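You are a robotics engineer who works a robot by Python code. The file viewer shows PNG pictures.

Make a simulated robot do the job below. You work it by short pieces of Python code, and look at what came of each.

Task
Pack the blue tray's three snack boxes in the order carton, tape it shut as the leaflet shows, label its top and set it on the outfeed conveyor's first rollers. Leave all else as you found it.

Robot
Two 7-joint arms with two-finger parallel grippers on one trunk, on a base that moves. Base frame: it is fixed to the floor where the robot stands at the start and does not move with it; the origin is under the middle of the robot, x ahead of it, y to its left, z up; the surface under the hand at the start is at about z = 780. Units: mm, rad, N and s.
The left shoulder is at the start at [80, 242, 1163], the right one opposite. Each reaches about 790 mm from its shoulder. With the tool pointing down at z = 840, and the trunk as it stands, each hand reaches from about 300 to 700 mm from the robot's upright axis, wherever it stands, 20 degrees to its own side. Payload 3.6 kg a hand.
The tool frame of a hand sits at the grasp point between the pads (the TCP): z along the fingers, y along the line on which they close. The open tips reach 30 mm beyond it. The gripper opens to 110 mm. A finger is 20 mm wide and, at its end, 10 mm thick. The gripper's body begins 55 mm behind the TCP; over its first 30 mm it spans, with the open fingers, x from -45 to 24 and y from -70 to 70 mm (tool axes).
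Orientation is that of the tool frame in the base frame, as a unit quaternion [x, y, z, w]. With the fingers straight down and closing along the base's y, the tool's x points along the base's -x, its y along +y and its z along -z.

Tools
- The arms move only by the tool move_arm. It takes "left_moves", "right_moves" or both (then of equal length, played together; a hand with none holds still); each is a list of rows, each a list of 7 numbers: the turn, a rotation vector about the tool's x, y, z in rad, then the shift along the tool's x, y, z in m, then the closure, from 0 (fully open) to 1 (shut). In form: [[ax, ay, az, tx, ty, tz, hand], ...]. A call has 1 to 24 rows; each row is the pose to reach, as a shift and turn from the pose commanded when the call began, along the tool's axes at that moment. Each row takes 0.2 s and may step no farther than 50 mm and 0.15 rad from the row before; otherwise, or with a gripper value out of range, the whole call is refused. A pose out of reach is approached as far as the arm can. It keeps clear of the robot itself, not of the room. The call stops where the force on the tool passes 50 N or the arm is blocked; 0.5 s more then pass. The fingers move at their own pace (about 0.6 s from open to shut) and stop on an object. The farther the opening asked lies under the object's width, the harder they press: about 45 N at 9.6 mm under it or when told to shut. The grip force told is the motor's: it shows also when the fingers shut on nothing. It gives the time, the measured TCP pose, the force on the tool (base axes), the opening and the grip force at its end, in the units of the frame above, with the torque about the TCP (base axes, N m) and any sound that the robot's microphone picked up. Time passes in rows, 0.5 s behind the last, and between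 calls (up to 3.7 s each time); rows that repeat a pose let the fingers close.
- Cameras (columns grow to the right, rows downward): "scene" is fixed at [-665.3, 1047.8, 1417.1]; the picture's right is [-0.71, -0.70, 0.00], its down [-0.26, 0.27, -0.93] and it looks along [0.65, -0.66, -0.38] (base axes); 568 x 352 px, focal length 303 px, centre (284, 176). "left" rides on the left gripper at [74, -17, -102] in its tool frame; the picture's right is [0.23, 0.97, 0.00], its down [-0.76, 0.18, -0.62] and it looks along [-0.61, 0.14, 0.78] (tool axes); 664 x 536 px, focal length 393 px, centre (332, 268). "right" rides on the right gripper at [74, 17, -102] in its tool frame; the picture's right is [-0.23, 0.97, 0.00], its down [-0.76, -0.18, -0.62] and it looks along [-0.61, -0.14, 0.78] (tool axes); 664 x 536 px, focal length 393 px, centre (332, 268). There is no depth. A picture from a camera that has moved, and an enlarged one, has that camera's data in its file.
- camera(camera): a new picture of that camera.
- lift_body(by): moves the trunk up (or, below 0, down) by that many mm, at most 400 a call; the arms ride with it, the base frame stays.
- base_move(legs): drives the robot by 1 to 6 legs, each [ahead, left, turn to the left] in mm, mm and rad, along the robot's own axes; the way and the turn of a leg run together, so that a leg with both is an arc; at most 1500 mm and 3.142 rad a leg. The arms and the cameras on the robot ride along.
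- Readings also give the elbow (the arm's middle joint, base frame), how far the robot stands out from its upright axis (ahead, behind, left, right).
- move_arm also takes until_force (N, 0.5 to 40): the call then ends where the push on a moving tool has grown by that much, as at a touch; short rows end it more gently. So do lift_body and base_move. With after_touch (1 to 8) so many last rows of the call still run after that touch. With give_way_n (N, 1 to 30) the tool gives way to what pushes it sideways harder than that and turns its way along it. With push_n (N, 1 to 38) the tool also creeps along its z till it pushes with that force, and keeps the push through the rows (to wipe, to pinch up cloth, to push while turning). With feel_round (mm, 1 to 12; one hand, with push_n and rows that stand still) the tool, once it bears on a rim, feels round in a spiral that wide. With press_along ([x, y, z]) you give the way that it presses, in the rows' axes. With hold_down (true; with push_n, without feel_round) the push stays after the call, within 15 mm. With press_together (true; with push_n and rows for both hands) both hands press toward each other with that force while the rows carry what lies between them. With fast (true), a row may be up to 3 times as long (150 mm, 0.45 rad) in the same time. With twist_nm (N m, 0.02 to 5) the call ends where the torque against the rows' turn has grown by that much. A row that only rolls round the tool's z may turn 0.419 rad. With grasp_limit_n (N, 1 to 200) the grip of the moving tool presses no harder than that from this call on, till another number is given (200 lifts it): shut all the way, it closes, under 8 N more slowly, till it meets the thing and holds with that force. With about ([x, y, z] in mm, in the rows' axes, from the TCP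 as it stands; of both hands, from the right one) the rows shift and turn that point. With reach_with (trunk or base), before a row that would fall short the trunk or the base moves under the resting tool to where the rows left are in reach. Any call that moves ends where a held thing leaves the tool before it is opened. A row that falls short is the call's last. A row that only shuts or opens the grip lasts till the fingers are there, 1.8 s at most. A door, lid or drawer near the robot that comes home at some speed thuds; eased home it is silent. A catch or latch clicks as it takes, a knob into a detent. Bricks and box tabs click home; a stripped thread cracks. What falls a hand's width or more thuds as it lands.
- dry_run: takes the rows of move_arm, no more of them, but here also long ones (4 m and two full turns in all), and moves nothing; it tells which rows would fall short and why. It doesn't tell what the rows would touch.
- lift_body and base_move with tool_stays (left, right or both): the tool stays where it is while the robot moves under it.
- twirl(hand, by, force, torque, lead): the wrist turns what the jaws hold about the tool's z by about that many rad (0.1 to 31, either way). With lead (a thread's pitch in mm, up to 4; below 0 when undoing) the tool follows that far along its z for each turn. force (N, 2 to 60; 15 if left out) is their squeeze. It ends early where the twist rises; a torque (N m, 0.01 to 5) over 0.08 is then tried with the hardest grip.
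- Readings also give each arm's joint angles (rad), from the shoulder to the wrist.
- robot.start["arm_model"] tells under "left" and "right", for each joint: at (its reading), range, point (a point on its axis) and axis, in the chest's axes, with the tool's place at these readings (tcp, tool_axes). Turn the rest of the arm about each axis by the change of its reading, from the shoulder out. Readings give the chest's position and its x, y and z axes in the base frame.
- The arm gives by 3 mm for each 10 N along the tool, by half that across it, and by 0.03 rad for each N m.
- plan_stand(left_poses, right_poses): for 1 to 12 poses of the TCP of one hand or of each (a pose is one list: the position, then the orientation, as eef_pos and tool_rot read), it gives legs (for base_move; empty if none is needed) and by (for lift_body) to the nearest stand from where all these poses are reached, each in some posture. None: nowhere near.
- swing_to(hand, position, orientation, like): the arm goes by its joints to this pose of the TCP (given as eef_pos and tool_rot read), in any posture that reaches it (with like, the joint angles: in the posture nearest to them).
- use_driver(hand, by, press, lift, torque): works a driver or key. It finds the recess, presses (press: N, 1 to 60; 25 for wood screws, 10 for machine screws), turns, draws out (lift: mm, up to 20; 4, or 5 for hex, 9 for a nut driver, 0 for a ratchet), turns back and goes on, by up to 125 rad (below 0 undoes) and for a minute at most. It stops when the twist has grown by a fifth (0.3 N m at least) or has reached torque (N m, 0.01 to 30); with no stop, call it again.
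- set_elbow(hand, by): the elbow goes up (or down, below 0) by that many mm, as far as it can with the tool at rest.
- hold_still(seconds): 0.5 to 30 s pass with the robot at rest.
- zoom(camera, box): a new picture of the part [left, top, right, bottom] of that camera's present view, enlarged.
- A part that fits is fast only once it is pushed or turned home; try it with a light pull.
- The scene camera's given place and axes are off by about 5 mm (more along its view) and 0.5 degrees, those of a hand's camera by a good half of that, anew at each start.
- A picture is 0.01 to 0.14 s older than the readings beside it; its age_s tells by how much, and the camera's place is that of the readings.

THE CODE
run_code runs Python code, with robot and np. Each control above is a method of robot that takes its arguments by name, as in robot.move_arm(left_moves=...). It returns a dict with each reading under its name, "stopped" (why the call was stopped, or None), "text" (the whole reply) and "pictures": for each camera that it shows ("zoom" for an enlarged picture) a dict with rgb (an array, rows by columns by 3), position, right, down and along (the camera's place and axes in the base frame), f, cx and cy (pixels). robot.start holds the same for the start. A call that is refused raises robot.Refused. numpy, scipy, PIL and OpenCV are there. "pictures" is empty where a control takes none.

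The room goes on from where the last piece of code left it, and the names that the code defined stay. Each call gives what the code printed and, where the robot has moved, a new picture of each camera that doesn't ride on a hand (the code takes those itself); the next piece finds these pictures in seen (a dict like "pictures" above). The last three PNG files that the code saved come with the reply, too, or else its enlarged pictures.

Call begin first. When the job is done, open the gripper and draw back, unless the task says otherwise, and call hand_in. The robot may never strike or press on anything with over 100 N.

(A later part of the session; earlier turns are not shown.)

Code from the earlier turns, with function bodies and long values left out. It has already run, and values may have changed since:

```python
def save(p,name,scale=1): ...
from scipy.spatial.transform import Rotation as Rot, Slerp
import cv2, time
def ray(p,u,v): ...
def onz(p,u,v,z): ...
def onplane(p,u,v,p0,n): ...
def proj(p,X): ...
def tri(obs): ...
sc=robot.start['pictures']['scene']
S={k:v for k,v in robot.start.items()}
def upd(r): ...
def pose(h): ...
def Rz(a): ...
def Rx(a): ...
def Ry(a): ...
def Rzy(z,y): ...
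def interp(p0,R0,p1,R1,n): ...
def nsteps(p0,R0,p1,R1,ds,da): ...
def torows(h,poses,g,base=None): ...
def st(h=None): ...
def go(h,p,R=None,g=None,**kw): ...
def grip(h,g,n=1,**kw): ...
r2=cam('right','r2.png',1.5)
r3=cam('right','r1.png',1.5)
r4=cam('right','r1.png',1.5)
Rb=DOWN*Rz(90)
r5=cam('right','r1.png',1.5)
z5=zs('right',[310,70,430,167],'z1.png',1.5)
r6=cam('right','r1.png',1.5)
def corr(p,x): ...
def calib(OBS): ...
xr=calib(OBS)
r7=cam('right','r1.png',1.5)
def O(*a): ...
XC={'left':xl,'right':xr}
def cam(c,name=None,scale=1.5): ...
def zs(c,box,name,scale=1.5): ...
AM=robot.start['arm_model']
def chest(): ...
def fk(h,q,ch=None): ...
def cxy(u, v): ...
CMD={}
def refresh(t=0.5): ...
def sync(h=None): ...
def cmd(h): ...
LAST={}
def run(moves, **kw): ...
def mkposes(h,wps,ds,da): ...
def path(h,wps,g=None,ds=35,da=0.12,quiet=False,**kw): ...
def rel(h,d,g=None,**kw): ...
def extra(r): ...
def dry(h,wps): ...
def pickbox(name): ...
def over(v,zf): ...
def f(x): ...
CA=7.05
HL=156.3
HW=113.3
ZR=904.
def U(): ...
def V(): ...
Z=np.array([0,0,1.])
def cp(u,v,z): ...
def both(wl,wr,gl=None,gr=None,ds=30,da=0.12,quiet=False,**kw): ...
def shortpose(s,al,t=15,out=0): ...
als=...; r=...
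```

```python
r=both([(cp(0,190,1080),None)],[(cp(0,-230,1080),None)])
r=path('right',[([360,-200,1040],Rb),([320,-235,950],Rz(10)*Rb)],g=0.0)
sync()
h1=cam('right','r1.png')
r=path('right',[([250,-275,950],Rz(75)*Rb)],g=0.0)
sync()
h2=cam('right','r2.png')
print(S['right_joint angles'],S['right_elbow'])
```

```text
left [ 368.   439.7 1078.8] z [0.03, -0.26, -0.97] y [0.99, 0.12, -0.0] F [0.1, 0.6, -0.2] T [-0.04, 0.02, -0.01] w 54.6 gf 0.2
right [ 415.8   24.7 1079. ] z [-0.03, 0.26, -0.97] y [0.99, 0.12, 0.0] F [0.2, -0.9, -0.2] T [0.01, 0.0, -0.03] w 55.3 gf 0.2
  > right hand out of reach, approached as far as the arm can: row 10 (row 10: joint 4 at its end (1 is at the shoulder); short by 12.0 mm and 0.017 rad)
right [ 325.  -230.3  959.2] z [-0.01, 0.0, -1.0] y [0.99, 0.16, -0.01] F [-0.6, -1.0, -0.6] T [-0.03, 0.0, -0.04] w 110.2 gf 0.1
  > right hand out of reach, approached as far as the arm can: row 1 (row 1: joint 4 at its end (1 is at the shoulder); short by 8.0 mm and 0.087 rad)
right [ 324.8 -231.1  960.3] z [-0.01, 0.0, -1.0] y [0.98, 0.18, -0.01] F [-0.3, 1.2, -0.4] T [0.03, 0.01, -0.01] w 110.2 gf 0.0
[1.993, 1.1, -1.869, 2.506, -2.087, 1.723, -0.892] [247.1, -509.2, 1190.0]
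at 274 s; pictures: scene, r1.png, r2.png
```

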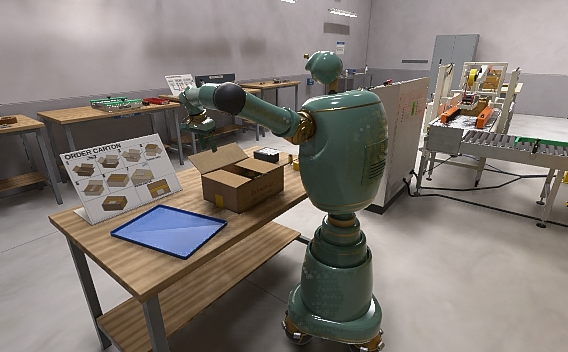

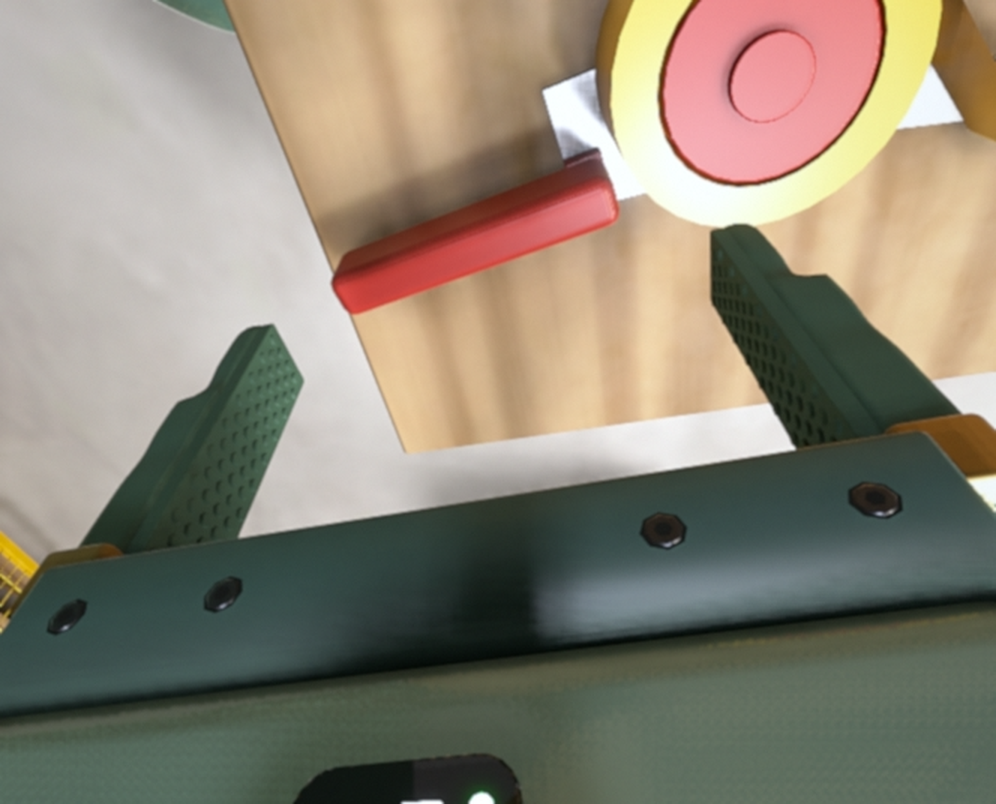

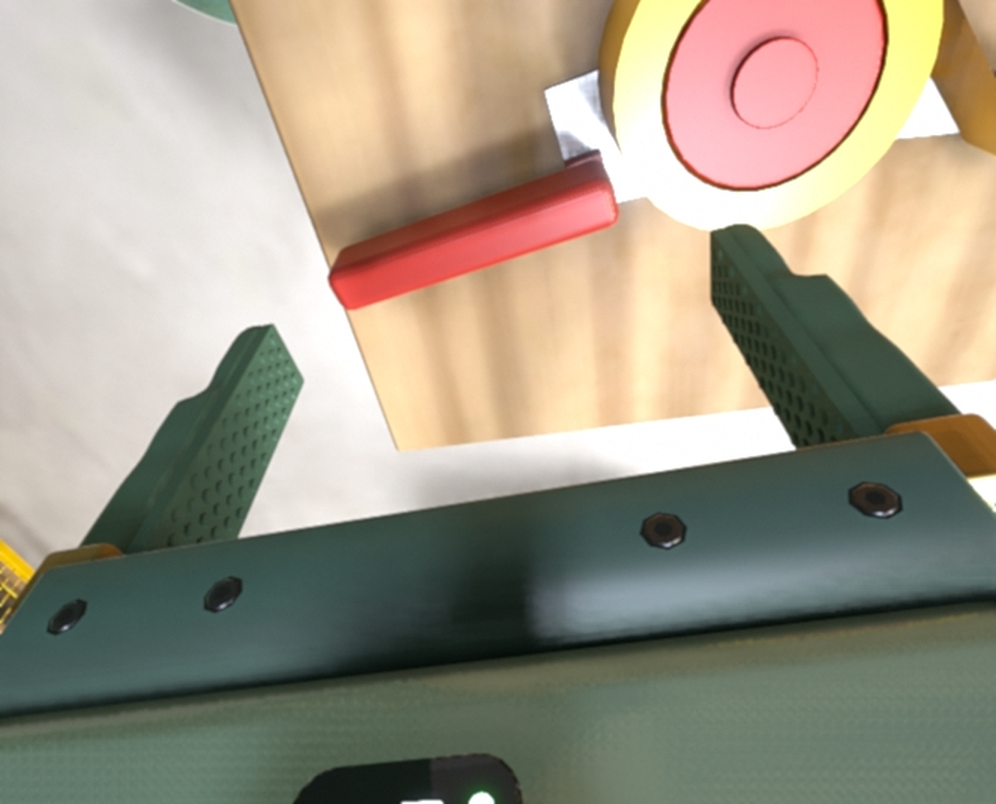

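```python
C=lambda p:corr(p,xr)
print('root outer',*tri(O((C(r7),600,204),(h1,618,218),(C(r3),470,229),(C(r2),460,207),(C(r4),385,93))))
print('end outer',*tri(O((C(r7),386,317),(h1,353,314),(C(r5),148,388),(C(r6),127,385))))
print('hub',*tri(O((C(r7),711,59),(h1,773,76),(C(r3),585,301),(C(r2),562,270),(C(r5),337,200))))
print('plate',*tri(O((C(r7),522,98),(h1,542,91),(C(r3),542,154),(C(r2),521,122))))
print('table corner',*tri(O((C(r7),451,437),(h1,406,452),(C(r3),141,63),(C(r2),114,31))))
for z in (815,820,825):
    print(z,[onz(C(r3),u/1.5,v/1.5,z)[:2] for u,v in [(466,220),(343,0),(495,205),(385,0)]])
    print(z,[onz(h1,u/1.5,v/1.5,z)[:2] for u,v in [(618,218),(353,314),(606,181),(333,284)]])
print([np.linalg.norm(onz(C(r4),u/1.5,v/1.5,833)-onz(C(r4),516/1.5,160/1.5,833)) for u,v in [(401,160),(637,150),(520,29),(520,281)]])
print(np.linalg.norm(onz(C(z5),528/1.5,520/1.5,835)-onz(C(z5),795/1.5,510/1.5,835)))
```

```text
root outer [ 376.  -252.2  820.9] [3.  1.7 1.5 2.6 2.2]
end outer [ 254.4 -287.5  825.8] [0.5 1.1 0.9 0.6]
hub [ 421.8 -199.2  836.1] [1.  1.2 1.3 1.1 1. ]
plate [ 346.8 -207.6  790.4] [1.8 2.1 2.6 1.2]
table corner [ 254.6 -412.4  787.4] [1.9 1.4 3.4 1.2]
815 [array([ 372.9, -253.6]), array([ 263.6, -288. ]), array([ 368.7, -236.9]), array([ 268.2, -268.4])]
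815 [array([ 375.4, -255.2]), array([ 251.1, -294.8]), array([ 369.6, -239.1]), array([ 245.4, -278.4])]
820 [array([ 372.6, -252.9]), array([ 265.1, -286.8]), array([ 368.5, -236.5]), array([ 269.6, -267.4])]
820 [array([ 374.6, -253.2]), array([ 252.7, -292. ]), array([ 368.8, -237.4]), array([ 247.1, -275.9])]
825 [array([ 372.4, -252.1]), array([ 266.5, -285.5]), array([ 368.3, -236. ]), array([ 271. , -266.5])]
825 [array([ 373.7, -251.1]), array([ 254.4, -289.1]), array([ 368.1, -235.7]), array([ 248.9, -273.4])]
[np.float64(53.02090696970646), np.float64(53.76751029385047), np.float64(52.19715855497704), np.float64(53.846110222386415)]
23.611890919063562
at 274 s; pictures: none, as the robot has not moved
```

```python
LIM=np.array(AM['left']['range'])
def rodr(a,t):
    K=np.array([[0,-a[2],a[1]],[a[2],0,-a[0]],[-a[1],a[0],0]]);return np.eye(3)+np.sin(t)*K+(1-np.cos(t))*K@K
MOD={h:(np.array(AM[h]['axis'])/np.linalg.norm(AM[h]['axis'],axis=1)[:,None],np.array(AM[h]['point']),np.array(AM[h]['at']),np.array(AM[h]['tcp']),np.array(AM[h]['tool_axes']).T) for h in AM}
def fkm(h,q,ch):
    A,Pp,at,tcp,T=MOD[h];c,Cm=ch;R=Cm.copy();t=c.copy();pts=np.zeros((7,3));axs=np.zeros((7,3))
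    for i in range(7):
        pts[i]=R@Pp[i]+t;axs[i]=R@A[i]
        R=R@rodr(A[i],q[i]-at[i]);t=pts[i]-R@Pp[i]
    return R@tcp+t,R@T,pts,axs
def ik(h,p,R,q0,ch,it=40,ns=0.05):
    q=np.array(q0,float);M=R.as_matrix();mid=LIM.mean(1);hw=(LIM[:,1]-LIM[:,0])/2
    for k in range(it):
        t,T,pts,axs=fkm(h,q,ch)
        E=M@T.T;w=0.5*np.array([E[2,1]-E[1,2],E[0,2]-E[2,0],E[1,0]-E[0,1]])
        s=np.linalg.norm(w);ang=np.arctan2(s,(np.trace(E)-1)/2);w=w*(ang/s) if s>1e-9 else w
        e=np.r_[(p-t)/300,w];J=np.vstack([np.cross(axs,t-pts).T/300,axs.T])
        Ji=J.T@np.linalg.inv(J@J.T+1e-3*np.eye(6))
        g=-((q-mid)/hw)**5/hw*(ns*10 if k<it-5 else 0)
        dq=Ji@e+(np.eye(7)-Ji@J)@g
        m=np.abs(dq).max()
        if m>0.3: dq*=0.3/m
        q=np.clip(q+dq,LIM[:,0],LIM[:,1])
        if m<2e-3 and np.linalg.norm(e)<2e-3: break
    t,T,pts,axs=fkm(h,q,ch)
    err=np.linalg.norm(p-t)+300*Rot.from_matrix(M@T.T).magnitude()
    return q,err,pts
def margin(q): return np.minimum(q-LIM[:,0],LIM[:,1]-q).min()
def sols(h,p,R,ch,n=30,seed=0):
    rg=np.random.default_rng(seed);out=[]
    for _ in range(n):
        q,e,pts=ik(h,np.array(p,float),R,rg.uniform(LIM[:,0],LIM[:,1]),ch,it=80)
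        if e<3 and not any(np.abs(q-o[0]).max()<0.5 for o in out): out.append((q,pts))
    return out
def mkchest(x,y,hd,z=1166,tilt=9.6,ox=61):
    Rr=Rz(hd);return np.array([x,y,0])+Rr.apply([ox,0,z]),(Rr*Ry(tilt)).as_matrix()
def gunpose(roller,psi,n,gam,La=192,Lb=32,flip=1):
    d=np.cross(Z,n);ps=np.radians(psi);g=np.radians(gam)
    hd=np.cos(ps)*Z+np.sin(ps)*d;b=-(np.cos(ps)*d-np.sin(ps)*Z)
    return roller+La*hd+Lb*b,Rzy(np.cos(g)*n-np.sin(g)*hd,flip*b)
def tapepath(c,n,gam):
    d=np.cross(Z,n);c=np.array([c[0],c[1],0.])
    W=[(-175,850,-5),(-168,905,0),(-150,920,0),(-80,920,0),(0,920,5),(80,920,25),(150,920,50),(168,905,62),(168,845,65),(175,845,40),(185,845,20)]
    return [gunpose(c+v*d+z*Z,ps,n,gam) for v,z,ps in W]
t0=time.time()
ch=mkchest(0,0,0)
n=Rz(45).apply([1,0,0]);TP=tapepath([560,20],n,25)
for q,pts in sols('right',*TP[4],ch):
    print(np.round(q,2).tolist(),pts[3],round(margin(q),2))
print(time.time()-t0)
for p,R in TP: print(p,p-190*R.as_matrix()[:,2],np.linalg.norm(p-190*R.as_matrix()[:,2]-[80,-242,1163]))
```

```text
[1.67, 0.55, -1.39, 1.93, -2.63, 1.0, 0.52] [ 360.6 -381.  1148.2] 0.23
[1.51, 0.51, -1.19, 1.93, 1.08, -1.13, -2.19] [ 360.4 -370.9 1107.6] 0.58
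0.7089047431945801
[ 718.1 -138.1 1038.5] [ 601.3 -264.8 1118.5] 523.6995962949875
[ 701.4 -121.4 1097. ] [ 579.7 -243.2 1177.3] 499.8645614869693
[ 688.7 -108.7 1112. ] [ 566.9 -230.5 1192.3] 487.9478762160257
[ 639.2  -59.2 1112. ] [ 517.4 -181.  1192.3] 442.6423284570925
[ 570.7    9.3 1114.1] [ 444.  -107.5 1194.1] 389.2843553134657
[ 466.6  113.4 1107.5] [ 320.8   15.7 1180.3] 353.1009818353854
[ 364.5  215.5 1067.9] [ 199.2  137.3 1119.5] 399.9205308770886
[ 332.   248.  1023.4] [ 160.1  176.4 1061.1] 438.02463653169275
[327.7 252.3 955.1] [154.5 182.  989.1] 464.2748934105355
[ 366.3  213.7 1012.6] [ 208.1  128.4 1074.2] 401.86732688158173
[ 404.   176.  1036.4] [ 262.8   73.6 1111.8] 368.3438707539682
at 274 s; pictures: none, as the robot has not moved
```

```python
scc=corr(sc,XC['scene'])
for u,v in [(299,150),(301,185),(312,205),(389,140),(383,185)]:
    o,d=ray(scc,u,v);t=-(o[:2]@d[:2])/(d[:2]@d[:2]);print((u,v),o+t*d)
def segd(a,b,c,d):
    A=a+(b-a)*np.linspace(0,1,8)[:,None];B=c+(d-c)*np.linspace(0,1,8)[:,None]
    return np.linalg.norm(A[:,None]-B[None],axis=2).min()
def caps(pts,p,R):
    M=R.as_matrix();z=M[:,2];y=M[:,1];x=M[:,0]
    return [(pts[1],pts[3],60),(pts[3],pts[5],50),(pts[5],p-110*z,48),(p-85*z-45*y,p-85*z+45*y,42),(p-55*z,p+20*z,22),(p-102*z+74*x,p-130*z+30*x,28)]
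def trunkd(cs,ch):
    c,Cm=ch;m=1e9
    for k,(a,b,r) in enumerate(cs):
        if k==0: a=a+(b-a)*0.6
        X=((a+(b-a)*np.linspace(0,1,6)[:,None])-c)@Cm
        X=X-[-25,0,0];e=np.sqrt((X[:,0]/165)**2+(X[:,1]/195)**2)
        dd=(e-1)*175;dz=np.maximum(X[:,2]-100,-430-X[:,2])
        m=min(m,(np.maximum(dd,dz)-r).min())
    return m
def capd(A,B): return min(segd(a,b,c,d)-r-s for a,b,r in A for c,d,s in B)
def guncaps(roller,psi,n):
    d=np.cross(Z,n);ps=np.radians(psi);hd=np.cos(ps)*Z+np.sin(ps)*d;b=-(np.cos(ps)*d-np.sin(ps)*Z)
    hub=roller+103*hd+60*b
    return [(roller,hub,32),(hub+25*hd,hub-25*hd,40),(hub+25*b,hub-25*b,40),(roller+165*hd+32*b,roller+292*hd+32*b,20)]
PH1=[(-180,850,-25),(-168,905,-20),(-150,920,-10),(-90,920,0),(-30,920,0)]
PH2=[(-30,920,0),(60,920,20),(150,920,50),(168,905,62),(168,845,65),(175,845,40),(185,845,20)]
def evalph(PH,c,na,gam,ch,qr,ql,hold,flip=1):
    n=Rz(na).apply([1,0,0]);d=np.cross(Z,n);c=np.array([c[0],c[1],0.])
    pL,RL=hold(c,n,d);ql,el,ptl=ik('left',pL,RL,ql,ch,it=60);CL=caps(ptl,pL,RL)
    out=dict(el=el,ml=margin(ql),tl=trunkd(CL,ch),er=0,mr=9,tr=999,aa=999,ga=999,ez=9999);qs=[]
    for v,z,ps in PH:
        ro=c+v*d+z*Z;p,R=gunpose(ro,ps,n,gam,flip=flip);qr,e,pts=ik('right',p,R,qr,ch,it=40);qs.append(qr)
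        CR=caps(pts,p,R);G=guncaps(ro,ps,n)
        out['er']=max(out['er'],e);out['mr']=min(out['mr'],margin(qr));out['tr']=min(out['tr'],trunkd(CR+G,ch))
        out['aa']=min(out['aa'],capd(CR,CL));out['ga']=min(out['ga'],capd(G,CL));out['ez']=min(out['ez'],pts[3][2])
    return out,qs,ql
def hold1(c,n,d):
    f=-np.cos(.25)*Z-np.sin(.25)*d
    return c+100*d+910*Z-30*f,Rzy(f,n)
def hold2(c,n,d):
    f=-0.85*Z-0.35*n-0.4*d;f/=np.linalg.norm(f)
    return c+90*d+95*n+910*Z-30*f,Rzy(f,n)
ql0=np.array(S['left_joint angles']);qA=np.array([1.67,0.55,-1.39,1.93,-2.63,1.0,0.52]);qB=np.array([1.51,0.51,-1.19,1.93,1.08,-1.13,-2.19])
def score(o): return min(o['tl'],o['tr'],o['aa'],o['ga']+20,400*o['ml'],400*o['mr'],100-30*o['el'],100-30*o['er'])
t0=time.time()
for na in (45,60,75,90):
  for PH,hold,xs in ((PH1,hold1,(420,480,540)),(PH2,hold2,(620,690,760))):
    res=[]
    for x in xs:
      for y in (-160,-80,0,80):
        for nm,q0 in (('A',qA),('B',qB)):
          o,qs,_=evalph(PH,(x,y),na,20,mkchest(0,0,0),q0,ql0,hold);res.append((score(o),x,y,nm,o))
    res.sort(key=lambda r:-r[0])
    for r_ in res[:2]: print(na,'ph1' if PH is PH1 else 'ph2',round(r_[0]),r_[1:4],{k:round(float(v),2) for k,v in r_[4].items()})
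print(time.time()-t0)
```

```text
(299, 150) [ 154.3  138.1 1031.3]
(301, 185) [146.7 128.7 869.2]
(312, 205) [111.4  89.7 768.1]
(389, 140) [-139.3  -65.3 1092.4]
(383, 185) [-139.8  -65.5  897.8]
45 ph1 42 (540, 80, 'A') {'el': 0.13, 'ml': 0.1, 'tl': 129.65, 'er': 0.15, 'mr': 0.16, 'tr': 125.87, 'aa': 98.05, 'ga': 78.47, 'ez': 1075.64}
45 ph1 0 (480, 80, 'A') {'el': 0.12, 'ml': 0.15, 'tl': 130.71, 'er': 0.71, 'mr': 0.0, 'tr': 132.11, 'aa': 98.02, 'ga': 78.47, 'ez': 1073.22}
45 ph2 -3219 (620, 0, 'B') {'el': 110.62, 'ml': 0.0, 'tl': 129.34, 'er': 0.1, 'mr': 0.11, 'tr': 23.71, 'aa': 42.3, 'ga': 15.45, 'ez': 969.58}
45 ph2 -3424 (620, 80, 'B') {'el': 76.74, 'ml': 0.0, 'tl': 131.83, 'er': 117.48, 'mr': 0.0, 'tr': -3.01, 'aa': 20.18, 'ga': 15.45, 'ez': 962.23}
60 ph1 28 (480, 80, 'A') {'el': 0.17, 'ml': 0.07, 'tl': 127.02, 'er': 0.1, 'mr': 0.49, 'tr': 108.19, 'aa': 97.99, 'ga': 78.47, 'ez': 1091.72}
60 ph1 -1119 (420, 80, 'A') {'el': 40.63, 'ml': 0.0, 'tl': 85.76, 'er': 0.15, 'mr': 0.27, 'tr': 129.52, 'aa': 87.85, 'ga': 78.47, 'ez': 1066.6}
60 ph2 -1798 (620, 80, 'B') {'el': 0.21, 'ml': 0.02, 'tl': 141.26, 'er': 63.27, 'mr': 0.0, 'tr': -5.58, 'aa': 42.3, 'ga': 15.45, 'ez': 975.45}
60 ph2 -2329 (620, 0, 'B') {'el': 8.27, 'ml': 0.0, 'tl': 132.79, 'er': 80.97, 'mr': 0.0, 'tr': -28.9, 'aa': 42.3, 'ga': 15.45, 'ez': 984.64}
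75 ph1 -1635 (420, 80, 'A') {'el': 57.83, 'ml': 0.0, 'tl': 48.49, 'er': 12.36, 'mr': 0.3, 'tr': 88.47, 'aa': 89.06, 'ga': 78.47, 'ez': 1107.9}
75 ph1 -2394 (480, 80, 'A') {'el': 16.53, 'ml': 0.0, 'tl': 105.17, 'er': 83.14, 'mr': 0.32, 'tr': 87.29, 'aa': 99.52, 'ga': 78.47, 'ez': 1111.54}
75 ph2 -4476 (620, -80, 'B') {'el': 72.35, 'ml': 0.0, 'tl': 129.13, 'er': 152.54, 'mr': 0.0, 'tr': -9.85, 'aa': 42.3, 'ga': 15.45, 'ez': 934.92}
75 ph2 -4737 (620, 0, 'B') {'el': 0.15, 'ml': 0.07, 'tl': 131.3, 'er': 161.23, 'mr': 0.0, 'tr': -11.36, 'aa': 42.3, 'ga': 15.45, 'ez': 1022.78}
90 ph1 -3231 (420, 80, 'A') {'el': 111.02, 'ml': 0.0, 'tl': 22.85, 'er': 99.13, 'mr': 0.37, 'tr': 78.45, 'aa': 96.08, 'ga': 78.47, 'ez': 1112.62}
90 ph1 -4864 (480, 80, 'A') {'el': 81.42, 'ml': 0.0, 'tl': 83.03, 'er': 165.48, 'mr': 0.3, 'tr': 72.57, 'aa': 99.01, 'ga': 78.47, 'ez': 1120.37}
90 ph2 -3056 (690, 80, 'A') {'el': 0.13, 'ml': 0.11, 'tl': 133.51, 'er': 105.19, 'mr': 0.15, 'tr': 52.82, 'aa': 42.3, 'ga': 15.45, 'ez': 868.85}
90 ph2 -5164 (760, 0, 'A') {'el': 136.65, 'ml': 0.0, 'tl': 129.36, 'er': 175.47, 'mr': 0.32, 'tr': 93.73, 'aa': 42.3, 'ga': 15.45, 'ez': 974.71}
22.313058614730835
at 274 s; pictures: none, as the robot has not moved
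```

```python
MID=LIM.mean(1);HWD=(LIM[:,1]-LIM[:,0])/2
def ik(h,p,R,q0,ch,it=40,ns=0.05):
    q=np.array(q0,float);M=R.as_matrix()
    for k in range(it):
        t,T,pts,axs=fkm(h,q,ch)
        E=M@T.T;w=0.5*np.array([E[2,1]-E[1,2],E[0,2]-E[2,0],E[1,0]-E[0,1]])
        s=np.linalg.norm(w);ang=np.arctan2(s,(np.trace(E)-1)/2);w=w*(ang/s) if s>1e-9 else w
        e=np.r_[(p-t)/300,w];r_=t-pts
        J=np.array([(axs[:,1]*r_[:,2]-axs[:,2]*r_[:,1])/300,(axs[:,2]*r_[:,0]-axs[:,0]*r_[:,2])/300,(axs[:,0]*r_[:,1]-axs[:,1]*r_[:,0])/300,axs[:,0],axs[:,1],axs[:,2]])
        lo=q-LIM[:,0];hi=LIM[:,1]-q
        g=(np.maximum(0.6-lo,0)-np.maximum(0.6-hi,0))*(0.4 if k<it-4 else 0)
        for rep in range(2):
            Ji=J.T@np.linalg.inv(J@J.T+1e-3*np.eye(6));dq=Ji@(e-J@g)+g
            hit=((q+dq<LIM[:,0])&(lo<1e-3))|((q+dq>LIM[:,1])&(hi<1e-3))
            if not hit.any(): break
            J=J.copy();J[:,hit]=0;g[hit]=0
        m=np.abs(dq).max()
        if m>0.3: dq*=0.3/m
        q=np.clip(q+dq,LIM[:,0],LIM[:,1])
        if m<4e-3: break
    t,T,pts,axs=fkm(h,q,ch)
    err=np.linalg.norm(p-t)+300*np.arccos(np.clip((np.trace(M@T.T)-1)/2,-1,1))*0.5
    return q,err,pts
def evalR(PH,c,na,gam,ch,qr,flip):
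    n=Rz(na).apply([1,0,0]);d=np.cross(Z,n);c=np.array([c[0],c[1],0.])
    o=dict(er=0,mr=9,tr=999,ez=9999);qs=[]
    for i,(v,z,ps) in enumerate(PH):
        ro=c+v*d+z*Z;p,R=gunpose(ro,ps,n,gam,flip=flip);qr,e,pts=ik('right',p,R,qr,ch,it=50 if i==0 else 25);qs.append(qr)
        o['er']=max(o['er'],e);o['mr']=min(o['mr'],margin(qr));o['ez']=min(o['ez'],pts[3][2])
        if e>8: return None,qs
        o['tr']=min(o['tr'],trunkd(caps(pts,p,R)+guncaps(ro,ps,n),ch))
    return o,qs
seeds=[np.r_[1.6,0.5,-1.3,1.9,j5,j6,j7] for j5,j6 in ((-2.3,1.0),(2.3,1.0),(1,-1.1),(-1,-1.1),(0,1.1)) for j7 in (-1.8,1.8)]
t0=time.time();RES={}
for na in (30,45,60,75):
  for flip in (1,-1):
   for PH,xs in ((PH1,(450,540)),(PH2,(620,700))):
    res=[]
    for x in xs:
      for y in (-120,0,120):
        for q0 in seeds:
          o,qs=evalR(PH,(x,y),na,20,mkchest(0,0,0),q0,flip)
          if o: res.append((min(o['tr'],300*o['mr'],o['ez']-930),x,y,o,qs))
    res.sort(key=lambda r:-r[0]);RES[(na,flip,PH is PH1)]=res
    for r_ in res[:1]: print(na,flip,'ph1' if PH is PH1 else 'ph2',round(r_[0]),r_[1:3],{k:round(float(v),2) for k,v in r_[3].items()},np.round(r_[4][0],1).tolist(),np.round(r_[4][4],1).tolist())
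print(time.time()-t0)
```

```text
30 1 ph1 114 (540, 120) {'er': 0.0, 'mr': 0.63, 'tr': 114.4, 'ez': 1100.79} [1.5, 0.7, -1.5, 1.5, 1.0, -0.3, -2.1] [1.6, 0.3, -1.4, 1.9, 0.8, -1.4, -1.6]
30 1 ph2 54 (700, -120) {'er': 0.02, 'mr': 0.23, 'tr': 54.07, 'ez': 1032.23} [2.2, 0.6, -2.3, 1.4, 0.1, -0.1, -1.1] [1.3, -0.2, -1.7, 1.4, 0.3, -1.7, -2.1]
30 -1 ph1 114 (540, 120) {'er': 0.01, 'mr': 0.63, 'tr': 114.47, 'ez': 1105.2} [1.5, 0.7, -1.5, 1.5, 0.9, -0.3, 1.1] [1.6, 0.3, -1.4, 1.9, 0.8, -1.3, 1.6]
30 -1 ph2 54 (700, -120) {'er': 0.02, 'mr': 0.22, 'tr': 54.04, 'ez': 1032.25} [2.2, 0.6, -2.3, 1.4, -0.0, -0.1, 2.2] [1.3, -0.2, -1.7, 1.4, 0.3, -1.7, 1.1]
45 1 ph1 116 (450, 120) {'er': 0.03, 'mr': 0.4, 'tr': 116.08, 'ez': 1176.68} [1.8, 0.6, -2.0, 1.5, 0.7, 0.2, -1.8] [1.9, 0.4, -1.7, 2.1, 0.7, -1.1, -1.4]
45 1 ph2 77 (700, -120) {'er': 0.03, 'mr': 0.33, 'tr': 77.26, 'ez': 1061.11} [1.9, 0.6, -1.9, 1.1, -0.5, 0.4, -1.1] [1.4, 0.1, -1.9, 1.9, 0.2, -1.7, -2.0]
45 -1 ph1 129 (540, 0) {'er': 0.01, 'mr': 0.56, 'tr': 128.8, 'ez': 1062.68} [1.3, 0.5, -0.8, 0.8, 2.3, -1.0, -0.4] [1.5, 0.7, -1.2, 2.0, 1.1, -0.9, 0.9]
45 -1 ph2 77 (700, -120) {'er': 0.03, 'mr': 0.42, 'tr': 77.26, 'ez': 1038.94} [1.6, 0.6, -1.3, 1.1, 2.1, -0.7, -0.4] [1.4, 0.1, -1.9, 1.9, 0.2, -1.7, 1.1]
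60 1 ph1 113 (450, -120) {'er': 0.09, 'mr': 0.38, 'tr': 133.81, 'ez': 1092.67} [1.4, 0.5, -1.0, 0.5, -1.3, 1.5, -1.5] [1.3, 1.1, -1.0, 2.1, -1.6, 0.7, -0.4]
60 1 ph2 54 (700, 0) {'er': 0.01, 'mr': 0.42, 'tr': 53.95, 'ez': 1041.88} [1.9, 0.2, -2.0, 0.7, -0.2, 0.8, -1.5] [1.4, 0.0, -1.9, 1.9, 0.1, -1.5, -2.2]
60 -1 ph1 113 (450, -120) {'er': 0.09, 'mr': 0.38, 'tr': 135.64, 'ez': 1117.69} [1.6, 0.6, -1.6, 0.5, -0.7, 1.4, 1.5] [2.2, 1.2, -2.1, 2.1, -1.0, 0.3, 2.5]
60 -1 ph2 54 (700, 0) {'er': 0.02, 'mr': 0.44, 'tr': 53.94, 'ez': 1014.15} [1.6, 0.2, -1.1, 0.7, 2.3, -1.0, -0.7] [1.3, 0.1, -1.8, 1.9, 0.0, -1.4, 0.8]
75 1 ph2 -13 (620, 0) {'er': 5.1, 'mr': 0.0, 'tr': -12.98, 'ez': 1018.73} [2.0, 0.3, -2.0, 1.0, -0.2, 0.9, -1.7] [1.3, 0.3, -2.0, 2.4, -0.2, -1.4, -2.3]
75 -1 ph2 -13 (620, 0) {'er': 5.07, 'mr': 0.0, 'tr': -13.03, 'ez': 934.43} [1.5, 0.3, -1.0, 1.0, 2.3, -1.2, -0.6] [0.9, 0.4, -1.7, 2.4, -0.2, -1.1, 0.3]
18.06401538848877
at 274 s; pictures: none, as the robot has not moved
```

```python
r=go('right',[400,-200,1090],Rz(7)*Rb)
r=go('left',[400,330,1090],None)
def base(legs,**kw):
    r=upd(robot.base_move(legs=legs,**kw));extra(r);sync();print('base',S['robot x, y, heading']);return r
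def baseto(x,y,hd=0,**kw):
    bx,by,bh=S['robot x, y, heading'];d=Rot.from_euler('z',-bh).apply([x-bx,y-by,0])
    return base([[float(d[0]),float(d[1]),float(np.radians(hd)-bh)]],**kw)
baseto(-90,0);baseto(-90,240)
st();print(S['left_elbow'],S['right_elbow'],S['chest position'])
k1=cam('left','l1.png')
print(proj(k1,[cp(HW,HL,ZR),cp(-HW,HL,ZR),cp(HW,-HL,ZR)])*1.5)
```

```text
right [ 402.  -198.9 1089.1] z [-0.0, -0.01, -1.0] y [0.99, 0.12, -0.0] F [0.7, -0.4, 0.4] T [0.0, 0.0, 0.01] w 110.2 gf 0.0
left [ 398.   330.4 1089.5] z [0.03, -0.26, -0.97] y [0.99, 0.12, -0.0] F [0.9, -0.2, 0.9] T [0.01, 0.01, 0.01] w 54.6 gf 0.1
base [-93.8, -2.7, -0.002]
base [-89.3, 233.8, -0.002]
left [ 307.7  566.2 1090.4] z [0.03, -0.26, -0.96] y [0.99, 0.13, 0.0] F [-0.5, 0.2, -0.2] T [0.03, 0.03, 0.01] w 54.6 gf 0.0
right [ 313.2   36.5 1089.2] z [0.0, -0.0, -1.0] y [0.99, 0.13, -0.0] F [0.4, 0.0, -0.3] T [-0.04, 0.0, 0.0] w 110.2 gf 0.0
[41.5, 730.6, 1335.1] [194.6, -225.9, 1261.5] [-24.5, 234.3, 1157.3]
[[681.5 357. ]
 [334.7 283. ]
 [544.5 539.4]]
at 284 s; pictures: scene, l1.png
```

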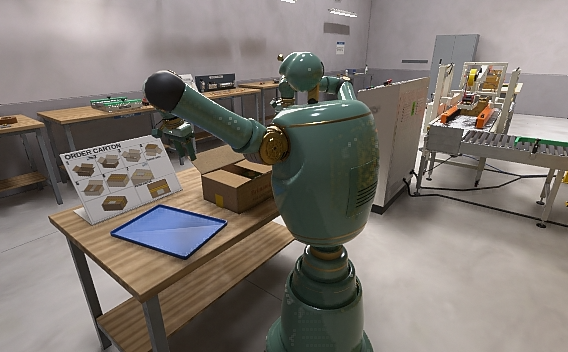

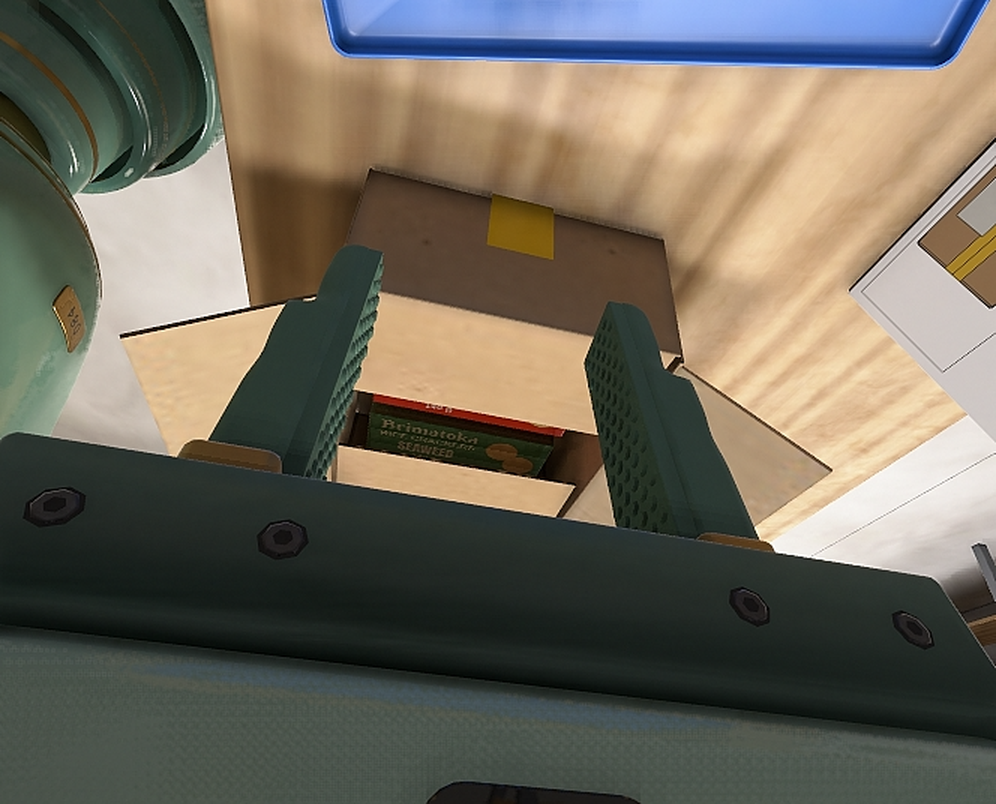

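```python
def endpose(s,gap=0,z=868,t=20):
    i=-s*V();t=np.radians(t)
    f=np.sin(t)*i-np.cos(t)*Z;e=np.cos(t)*i+np.sin(t)*Z
    c=cp(0,s*(HL+1.5+gap),z)
    return c-30*f-10*e,Rzy(f,U())
r=both([endpose(1,20,1000),endpose(1,15)],[endpose(-1,20,1000),endpose(-1,15)],gl=0,gr=0)
sync()
def rotabout(P_,c,ang,sh=(0,0,0)):
    p,R=P_;return c+Rz(ang).apply(p-c)+np.array(sh,float),Rz(ang)*R
c0=cp(0,0,868)
for h,s in (('left',1),('right',-1)):
    dry(h,[rotabout(endpose(s),c0,a,np.array([-5,-11,0])*a/53) for a in np.linspace(0,53,10)])
print(S['left_elbow'],S['right_elbow'])
zs('scene',[175,100,320,225],'z1.png',2);cam('left','l1.png');cam('right','r1.png');
```

```text
left [368.  442.4 892.5] z [0.04, -0.34, -0.94] y [0.99, 0.12, -0.0] F [0.9, 0.7, 0.2] T [0.02, 0.02, 0.01] w 110.0 gf 0.1
right [415.   59.2 892.9] z [-0.04, 0.34, -0.94] y [0.99, 0.12, 0.0] F [-0.6, 0.0, 0.7] T [-0.02, 0.0, 0.0] w 110.2 gf 0.0
left hand would fall short: row 8, 9, 10 (row 8: joint 4 at its end (1 is at the shoulder); short by 7.0 mm and 0.035 rad; the last pose is in reach with the trunk moved by 50.0 mm; with reach_with the robot looks for a place from which the rows are in reach)
right hand would fall short: row 10 (row 10: the arm is stretched; short by 16.0 mm and 0.105 rad; the last pose is in reach with the trunk moved by -150.0 mm; with reach_with the robot looks for a place from which the rows are in reach)
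[209.8, 679.9, 1250.5] [229.9, -212.1, 1132.0]
at 290 s; pictures: scene, z1.png, l1.png, r1.png
```

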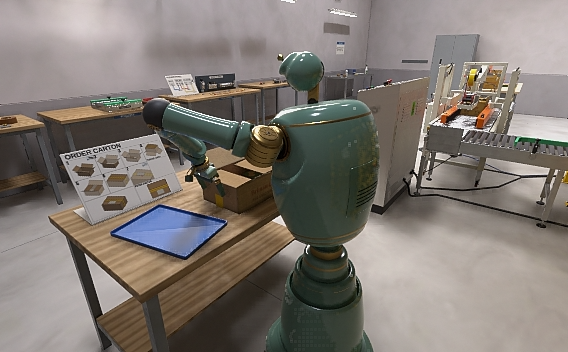

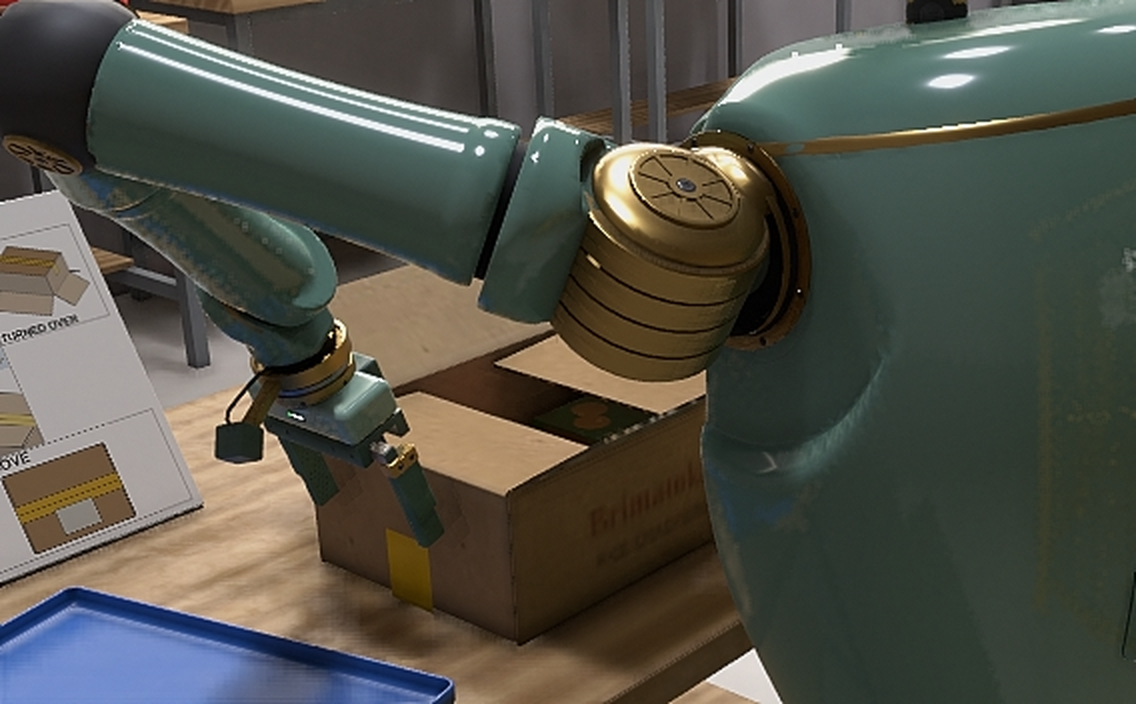

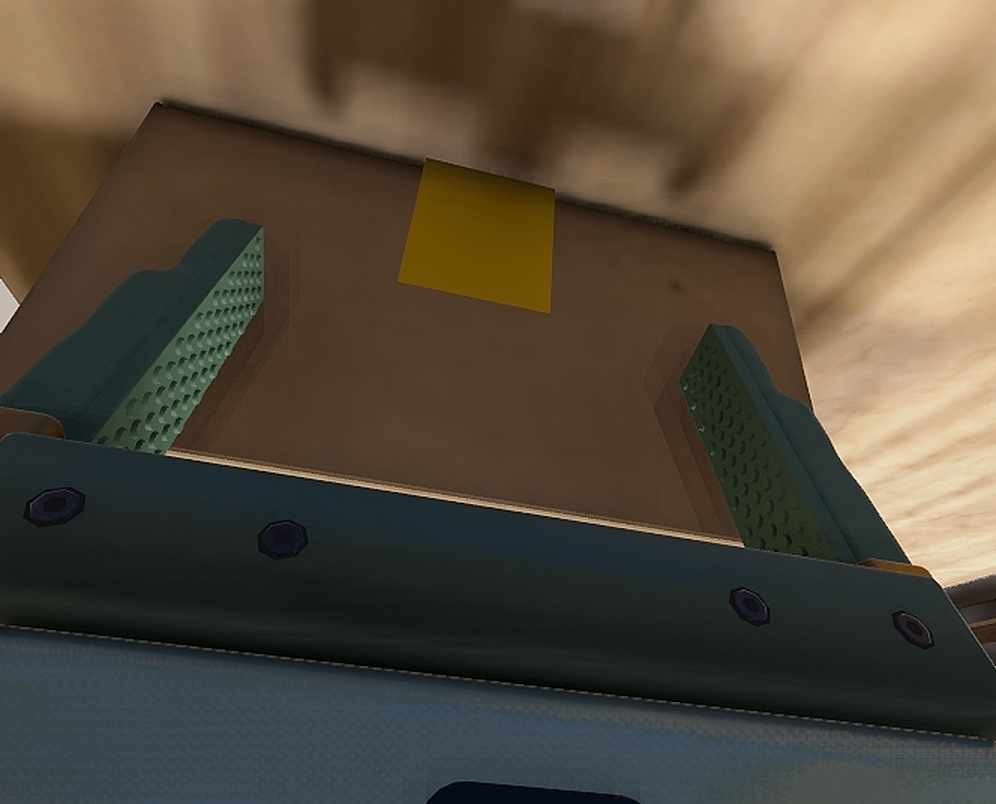

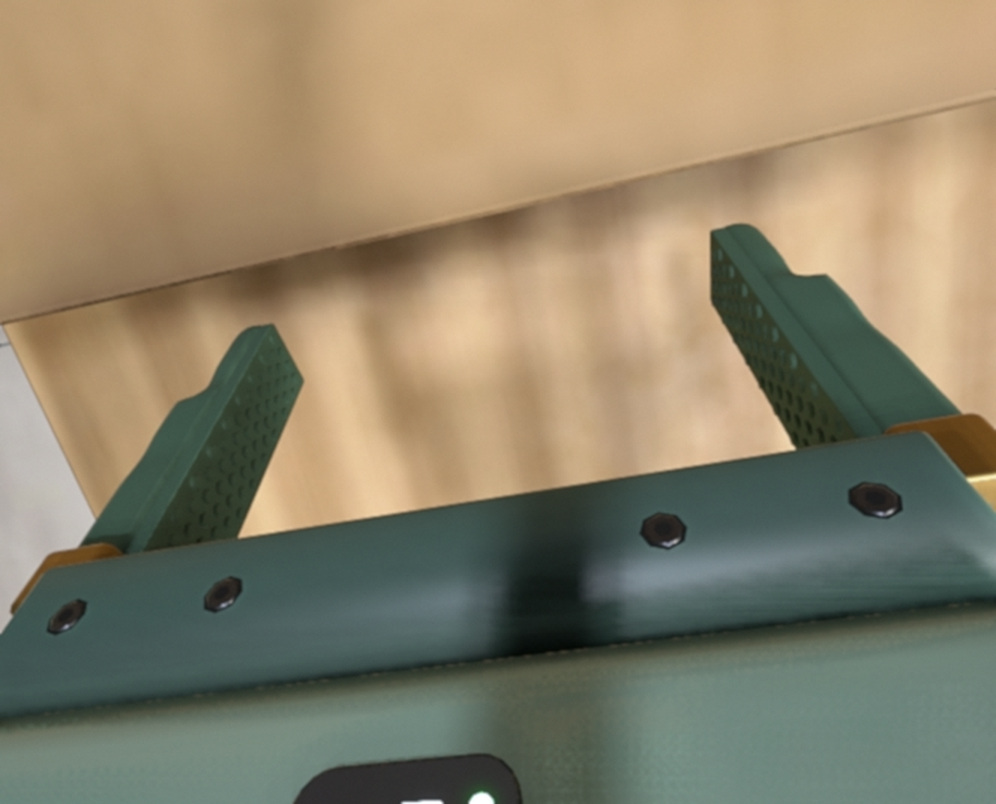

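```python
r=both([endpose(1,2)],[endpose(-1,2)],until_force=4,ds=4)
sync()
still=[[0,0,0,0,0,0,0]]*5
r=upd(robot.move_arm(left_moves=still,right_moves=still,push_n=8,press_together=True));extra(r);st()
def cv(p): return Rz(-CA).apply(np.array(p)-cp(0,0,0))
def tipc(h,s):
    p,R=pose(h);M=R.as_matrix();x=M[:,0];x=x*np.sign(-s*x@V())
    return p+30*M[:,2]+10*x
print(cv(tipc('left',1)),cv(tipc('right',-1)))
```

```text
left [367.5 427.9 891.6] z [0.04, -0.34, -0.94] y [0.99, 0.12, -0.0] F [0.9, 0.0, -0.5] T [-0.01, 0.0, 0.0] w 110.0 gf 0.1
right [410.5  74.8 893.5] z [-0.04, 0.34, -0.94] y [0.99, 0.12, 0.0] F [1.3, -3.1, 0.0] T [-0.07, -0.02, -0.05] w 110.2 gf 0.0
left [367.4 429.1 891. ] z [0.04, -0.34, -0.94] y [0.99, 0.12, -0.0] F [0.0, 7.5, -0.4] T [0.21, 0.03, -0.02] w 110.0 gf 0.2
right [412.7  75.2 893.5] z [-0.04, 0.33, -0.94] y [0.99, 0.12, -0.0] F [1.4, -9.7, -0.1] T [-0.24, -0.03, 0.04] w 110.2 gf 0.1
[ -0.9 160.1 866.2] [   0.6 -157.6  868.6]
at 296 s; pictures: scene
```

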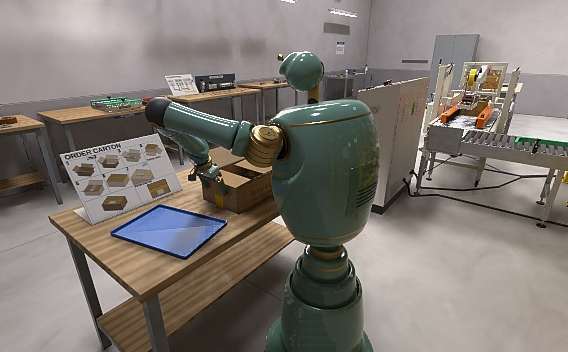

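```python
CMD['left'],CMD['right']=pose('left'),pose('right')
c0=(tipc('left',1)+tipc('right',-1))/2
ang=34;N=16
sh=np.array([-3,-10,0.])
A=[rotabout(CMD['left'],c0,ang*i/N,sh*i/N) for i in range(1,N+1)];B=[rotabout(CMD['right'],c0,ang*i/N,sh*i/N) for i in range(1,N+1)]
r=run({'left':(A,0),'right':(B,0)},push_n=8,press_together=True)
st();print(A[-1][0],B[-1][0])
zs('scene',[175,100,320,225],'z1.png',2);cam('left','l1.png');
```

```text
left [267.3 375.2 892.6] z [0.21, -0.25, -0.94] y [0.76, 0.65, -0.01] F [-5.7, 7.1, -0.6] T [0.2, 0.12, -0.25] w 110.0 gf 0.0
right [505.2 110.1 893.4] z [-0.22, 0.26, -0.94] y [0.76, 0.65, 0.0] F [5.4, -6.0, -0.9] T [-0.13, -0.15, -0.06] w 110.2 gf 0.0
[269.3 376.2 891. ] [504.7 108.1 893.5]
at 302 s; pictures: scene, z1.png, l1.png
```

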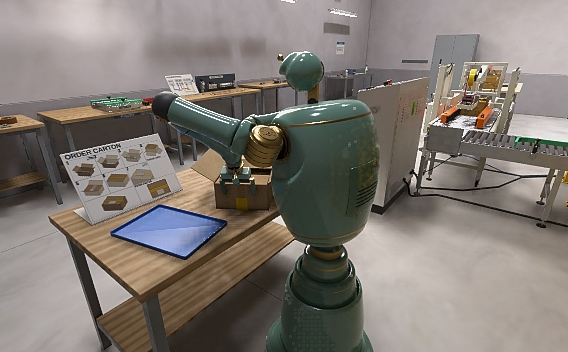

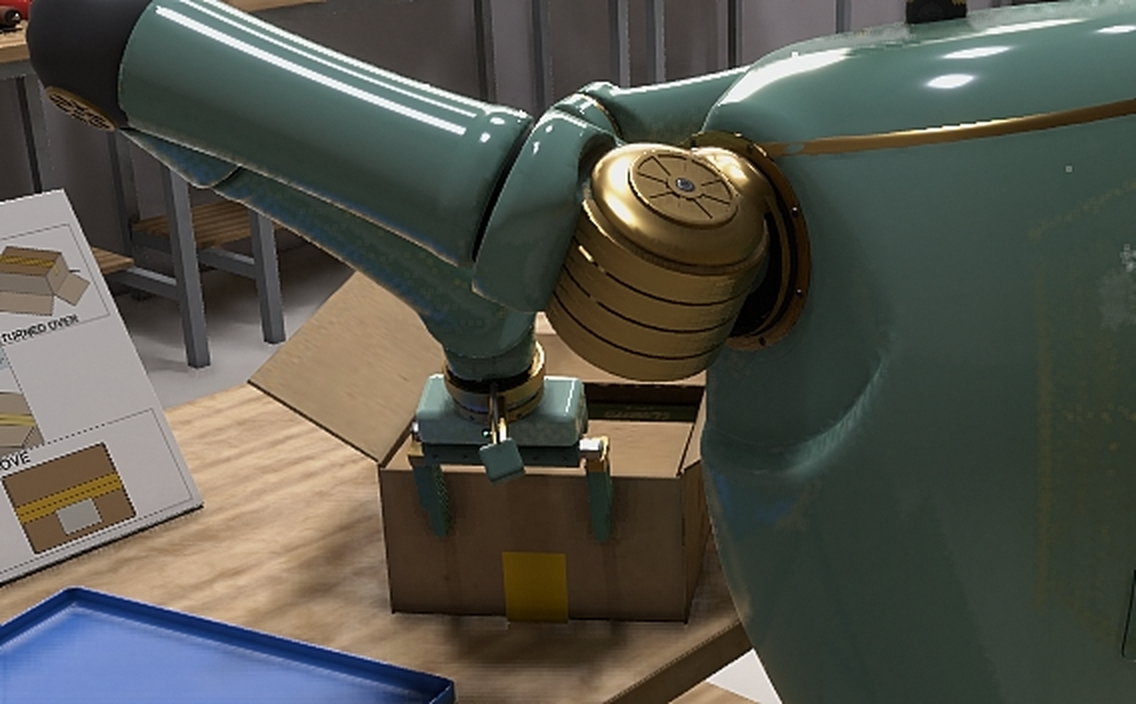

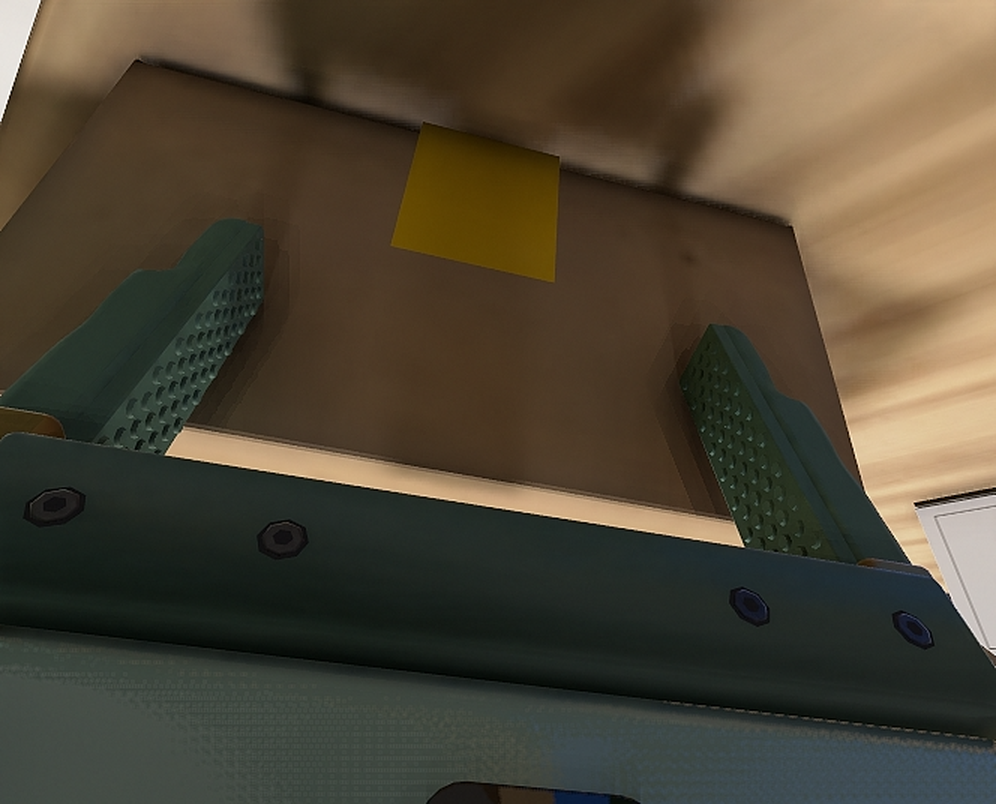

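```python
CA+=34;CC=((tipc('left',1)+tipc('right',-1))/2)[:2];print(CC)
HL=157.3
r=both([endpose(1,14)],[endpose(-1,14)],ds=6)
baseto(-65,35,26,tool_stays='both')
st();print(S['left_elbow'],S['right_elbow'])
c0=cp(0,0,868)
for h,s in (('left',1),('right',-1)):
    dry(h,[rotabout(endpose(s),c0,a) for a in np.linspace(0,34,8)])
```

```text
[386.1 242.7]
left [264.1 386.3 892.7] z [0.24, -0.27, -0.93] y [0.75, 0.66, 0.0] F [0.1, 0.0, 0.2] T [-0.01, 0.01, -0.02] w 110.0 gf 0.0
right [511.5  99.4 893.6] z [-0.23, 0.26, -0.94] y [0.75, 0.66, -0.0] F [-0.5, 0.3, 0.8] T [0.01, 0.03, 0.02] w 110.2 gf 0.0
base [-18.8, 42.9, 0.465]
left [263.7 381.3 892.9] z [0.24, -0.27, -0.93] y [0.75, 0.67, -0.0] F [-1.0, -0.2, -0.5] T [-0.01, -0.06, 0.01] w 110.0 gf 0.1
right [512.4  95.  893.7] z [-0.23, 0.26, -0.94] y [0.75, 0.66, 0.0] F [0.1, 0.3, -0.1] T [0.03, 0.02, 0.01] w 110.2 gf 0.1
[69.2, 551.5, 1288.3] [463.6, -222.7, 1132.2]
left hand would fall short: row 6, 7, 8 (row 6: joint 4 at its end (1 is at the shoulder); short by 8.0 mm and 0.035 rad; the last pose is in reach with the trunk moved by 50.0 mm; with reach_with the robot looks for a place from which the rows are in reach)
every row is in reach
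at 311 s; pictures: scene
```

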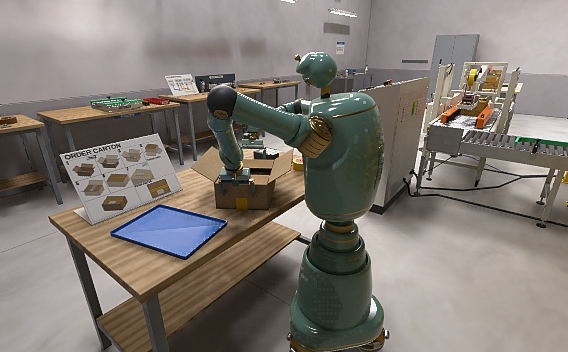

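```python
def baseto(x,y,hd=0,**kw):
    bx,by,bh=S['robot x, y, heading'];th=(np.radians(hd)-bh+np.pi)%(2*np.pi)-np.pi
    d=Rot.from_euler('z',-bh-th/2).apply([x-bx,y-by,0])/np.sinc(th/2/np.pi)
    return base([[float(d[0]),float(d[1]),float(th)]],**kw)
baseto(-65,5,27,tool_stays='both')
ok=True
for h,s in (('left',1),('right',-1)):
    t=dry(h,[rotabout(endpose(s),c0,a) for a in np.linspace(0,34,8)])['text'];ok&='every row' in t
if ok:
    r=both([endpose(1,2)],[endpose(-1,2)],until_force=4,ds=4)
    sync()
    r=upd(robot.move_arm(left_moves=still,right_moves=still,push_n=8,press_together=True));extra(r);st()
    CMD['left'],CMD['right']=pose('left'),pose('right')
    c0=(tipc('left',1)+tipc('right',-1))/2
    ang=34;sh=np.array([0,0,0.])
    A=[rotabout(CMD['left'],c0,ang*i/N,sh*i/N) for i in range(1,N+1)];B=[rotabout(CMD['right'],c0,ang*i/N,sh*i/N) for i in range(1,N+1)]
    r=run({'left':(A,0),'right':(B,0)},push_n=8,press_together=True)
    st();print(A[-1][0],B[-1][0])
    zs('scene',[175,100,320,225],'z1.png',2);cam('left','l1.png');
```

```text
base [-66.0, 5.0, 0.458]
every row is in reach
right hand would fall short: row 8 (row 8: the arm is stretched; short by 17.0 mm and 0.087 rad; the last pose is in reach with the trunk moved by -150.0 mm; with reach_with the robot looks for a place from which the rows are in reach)
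at 316 s; pictures: scene
```

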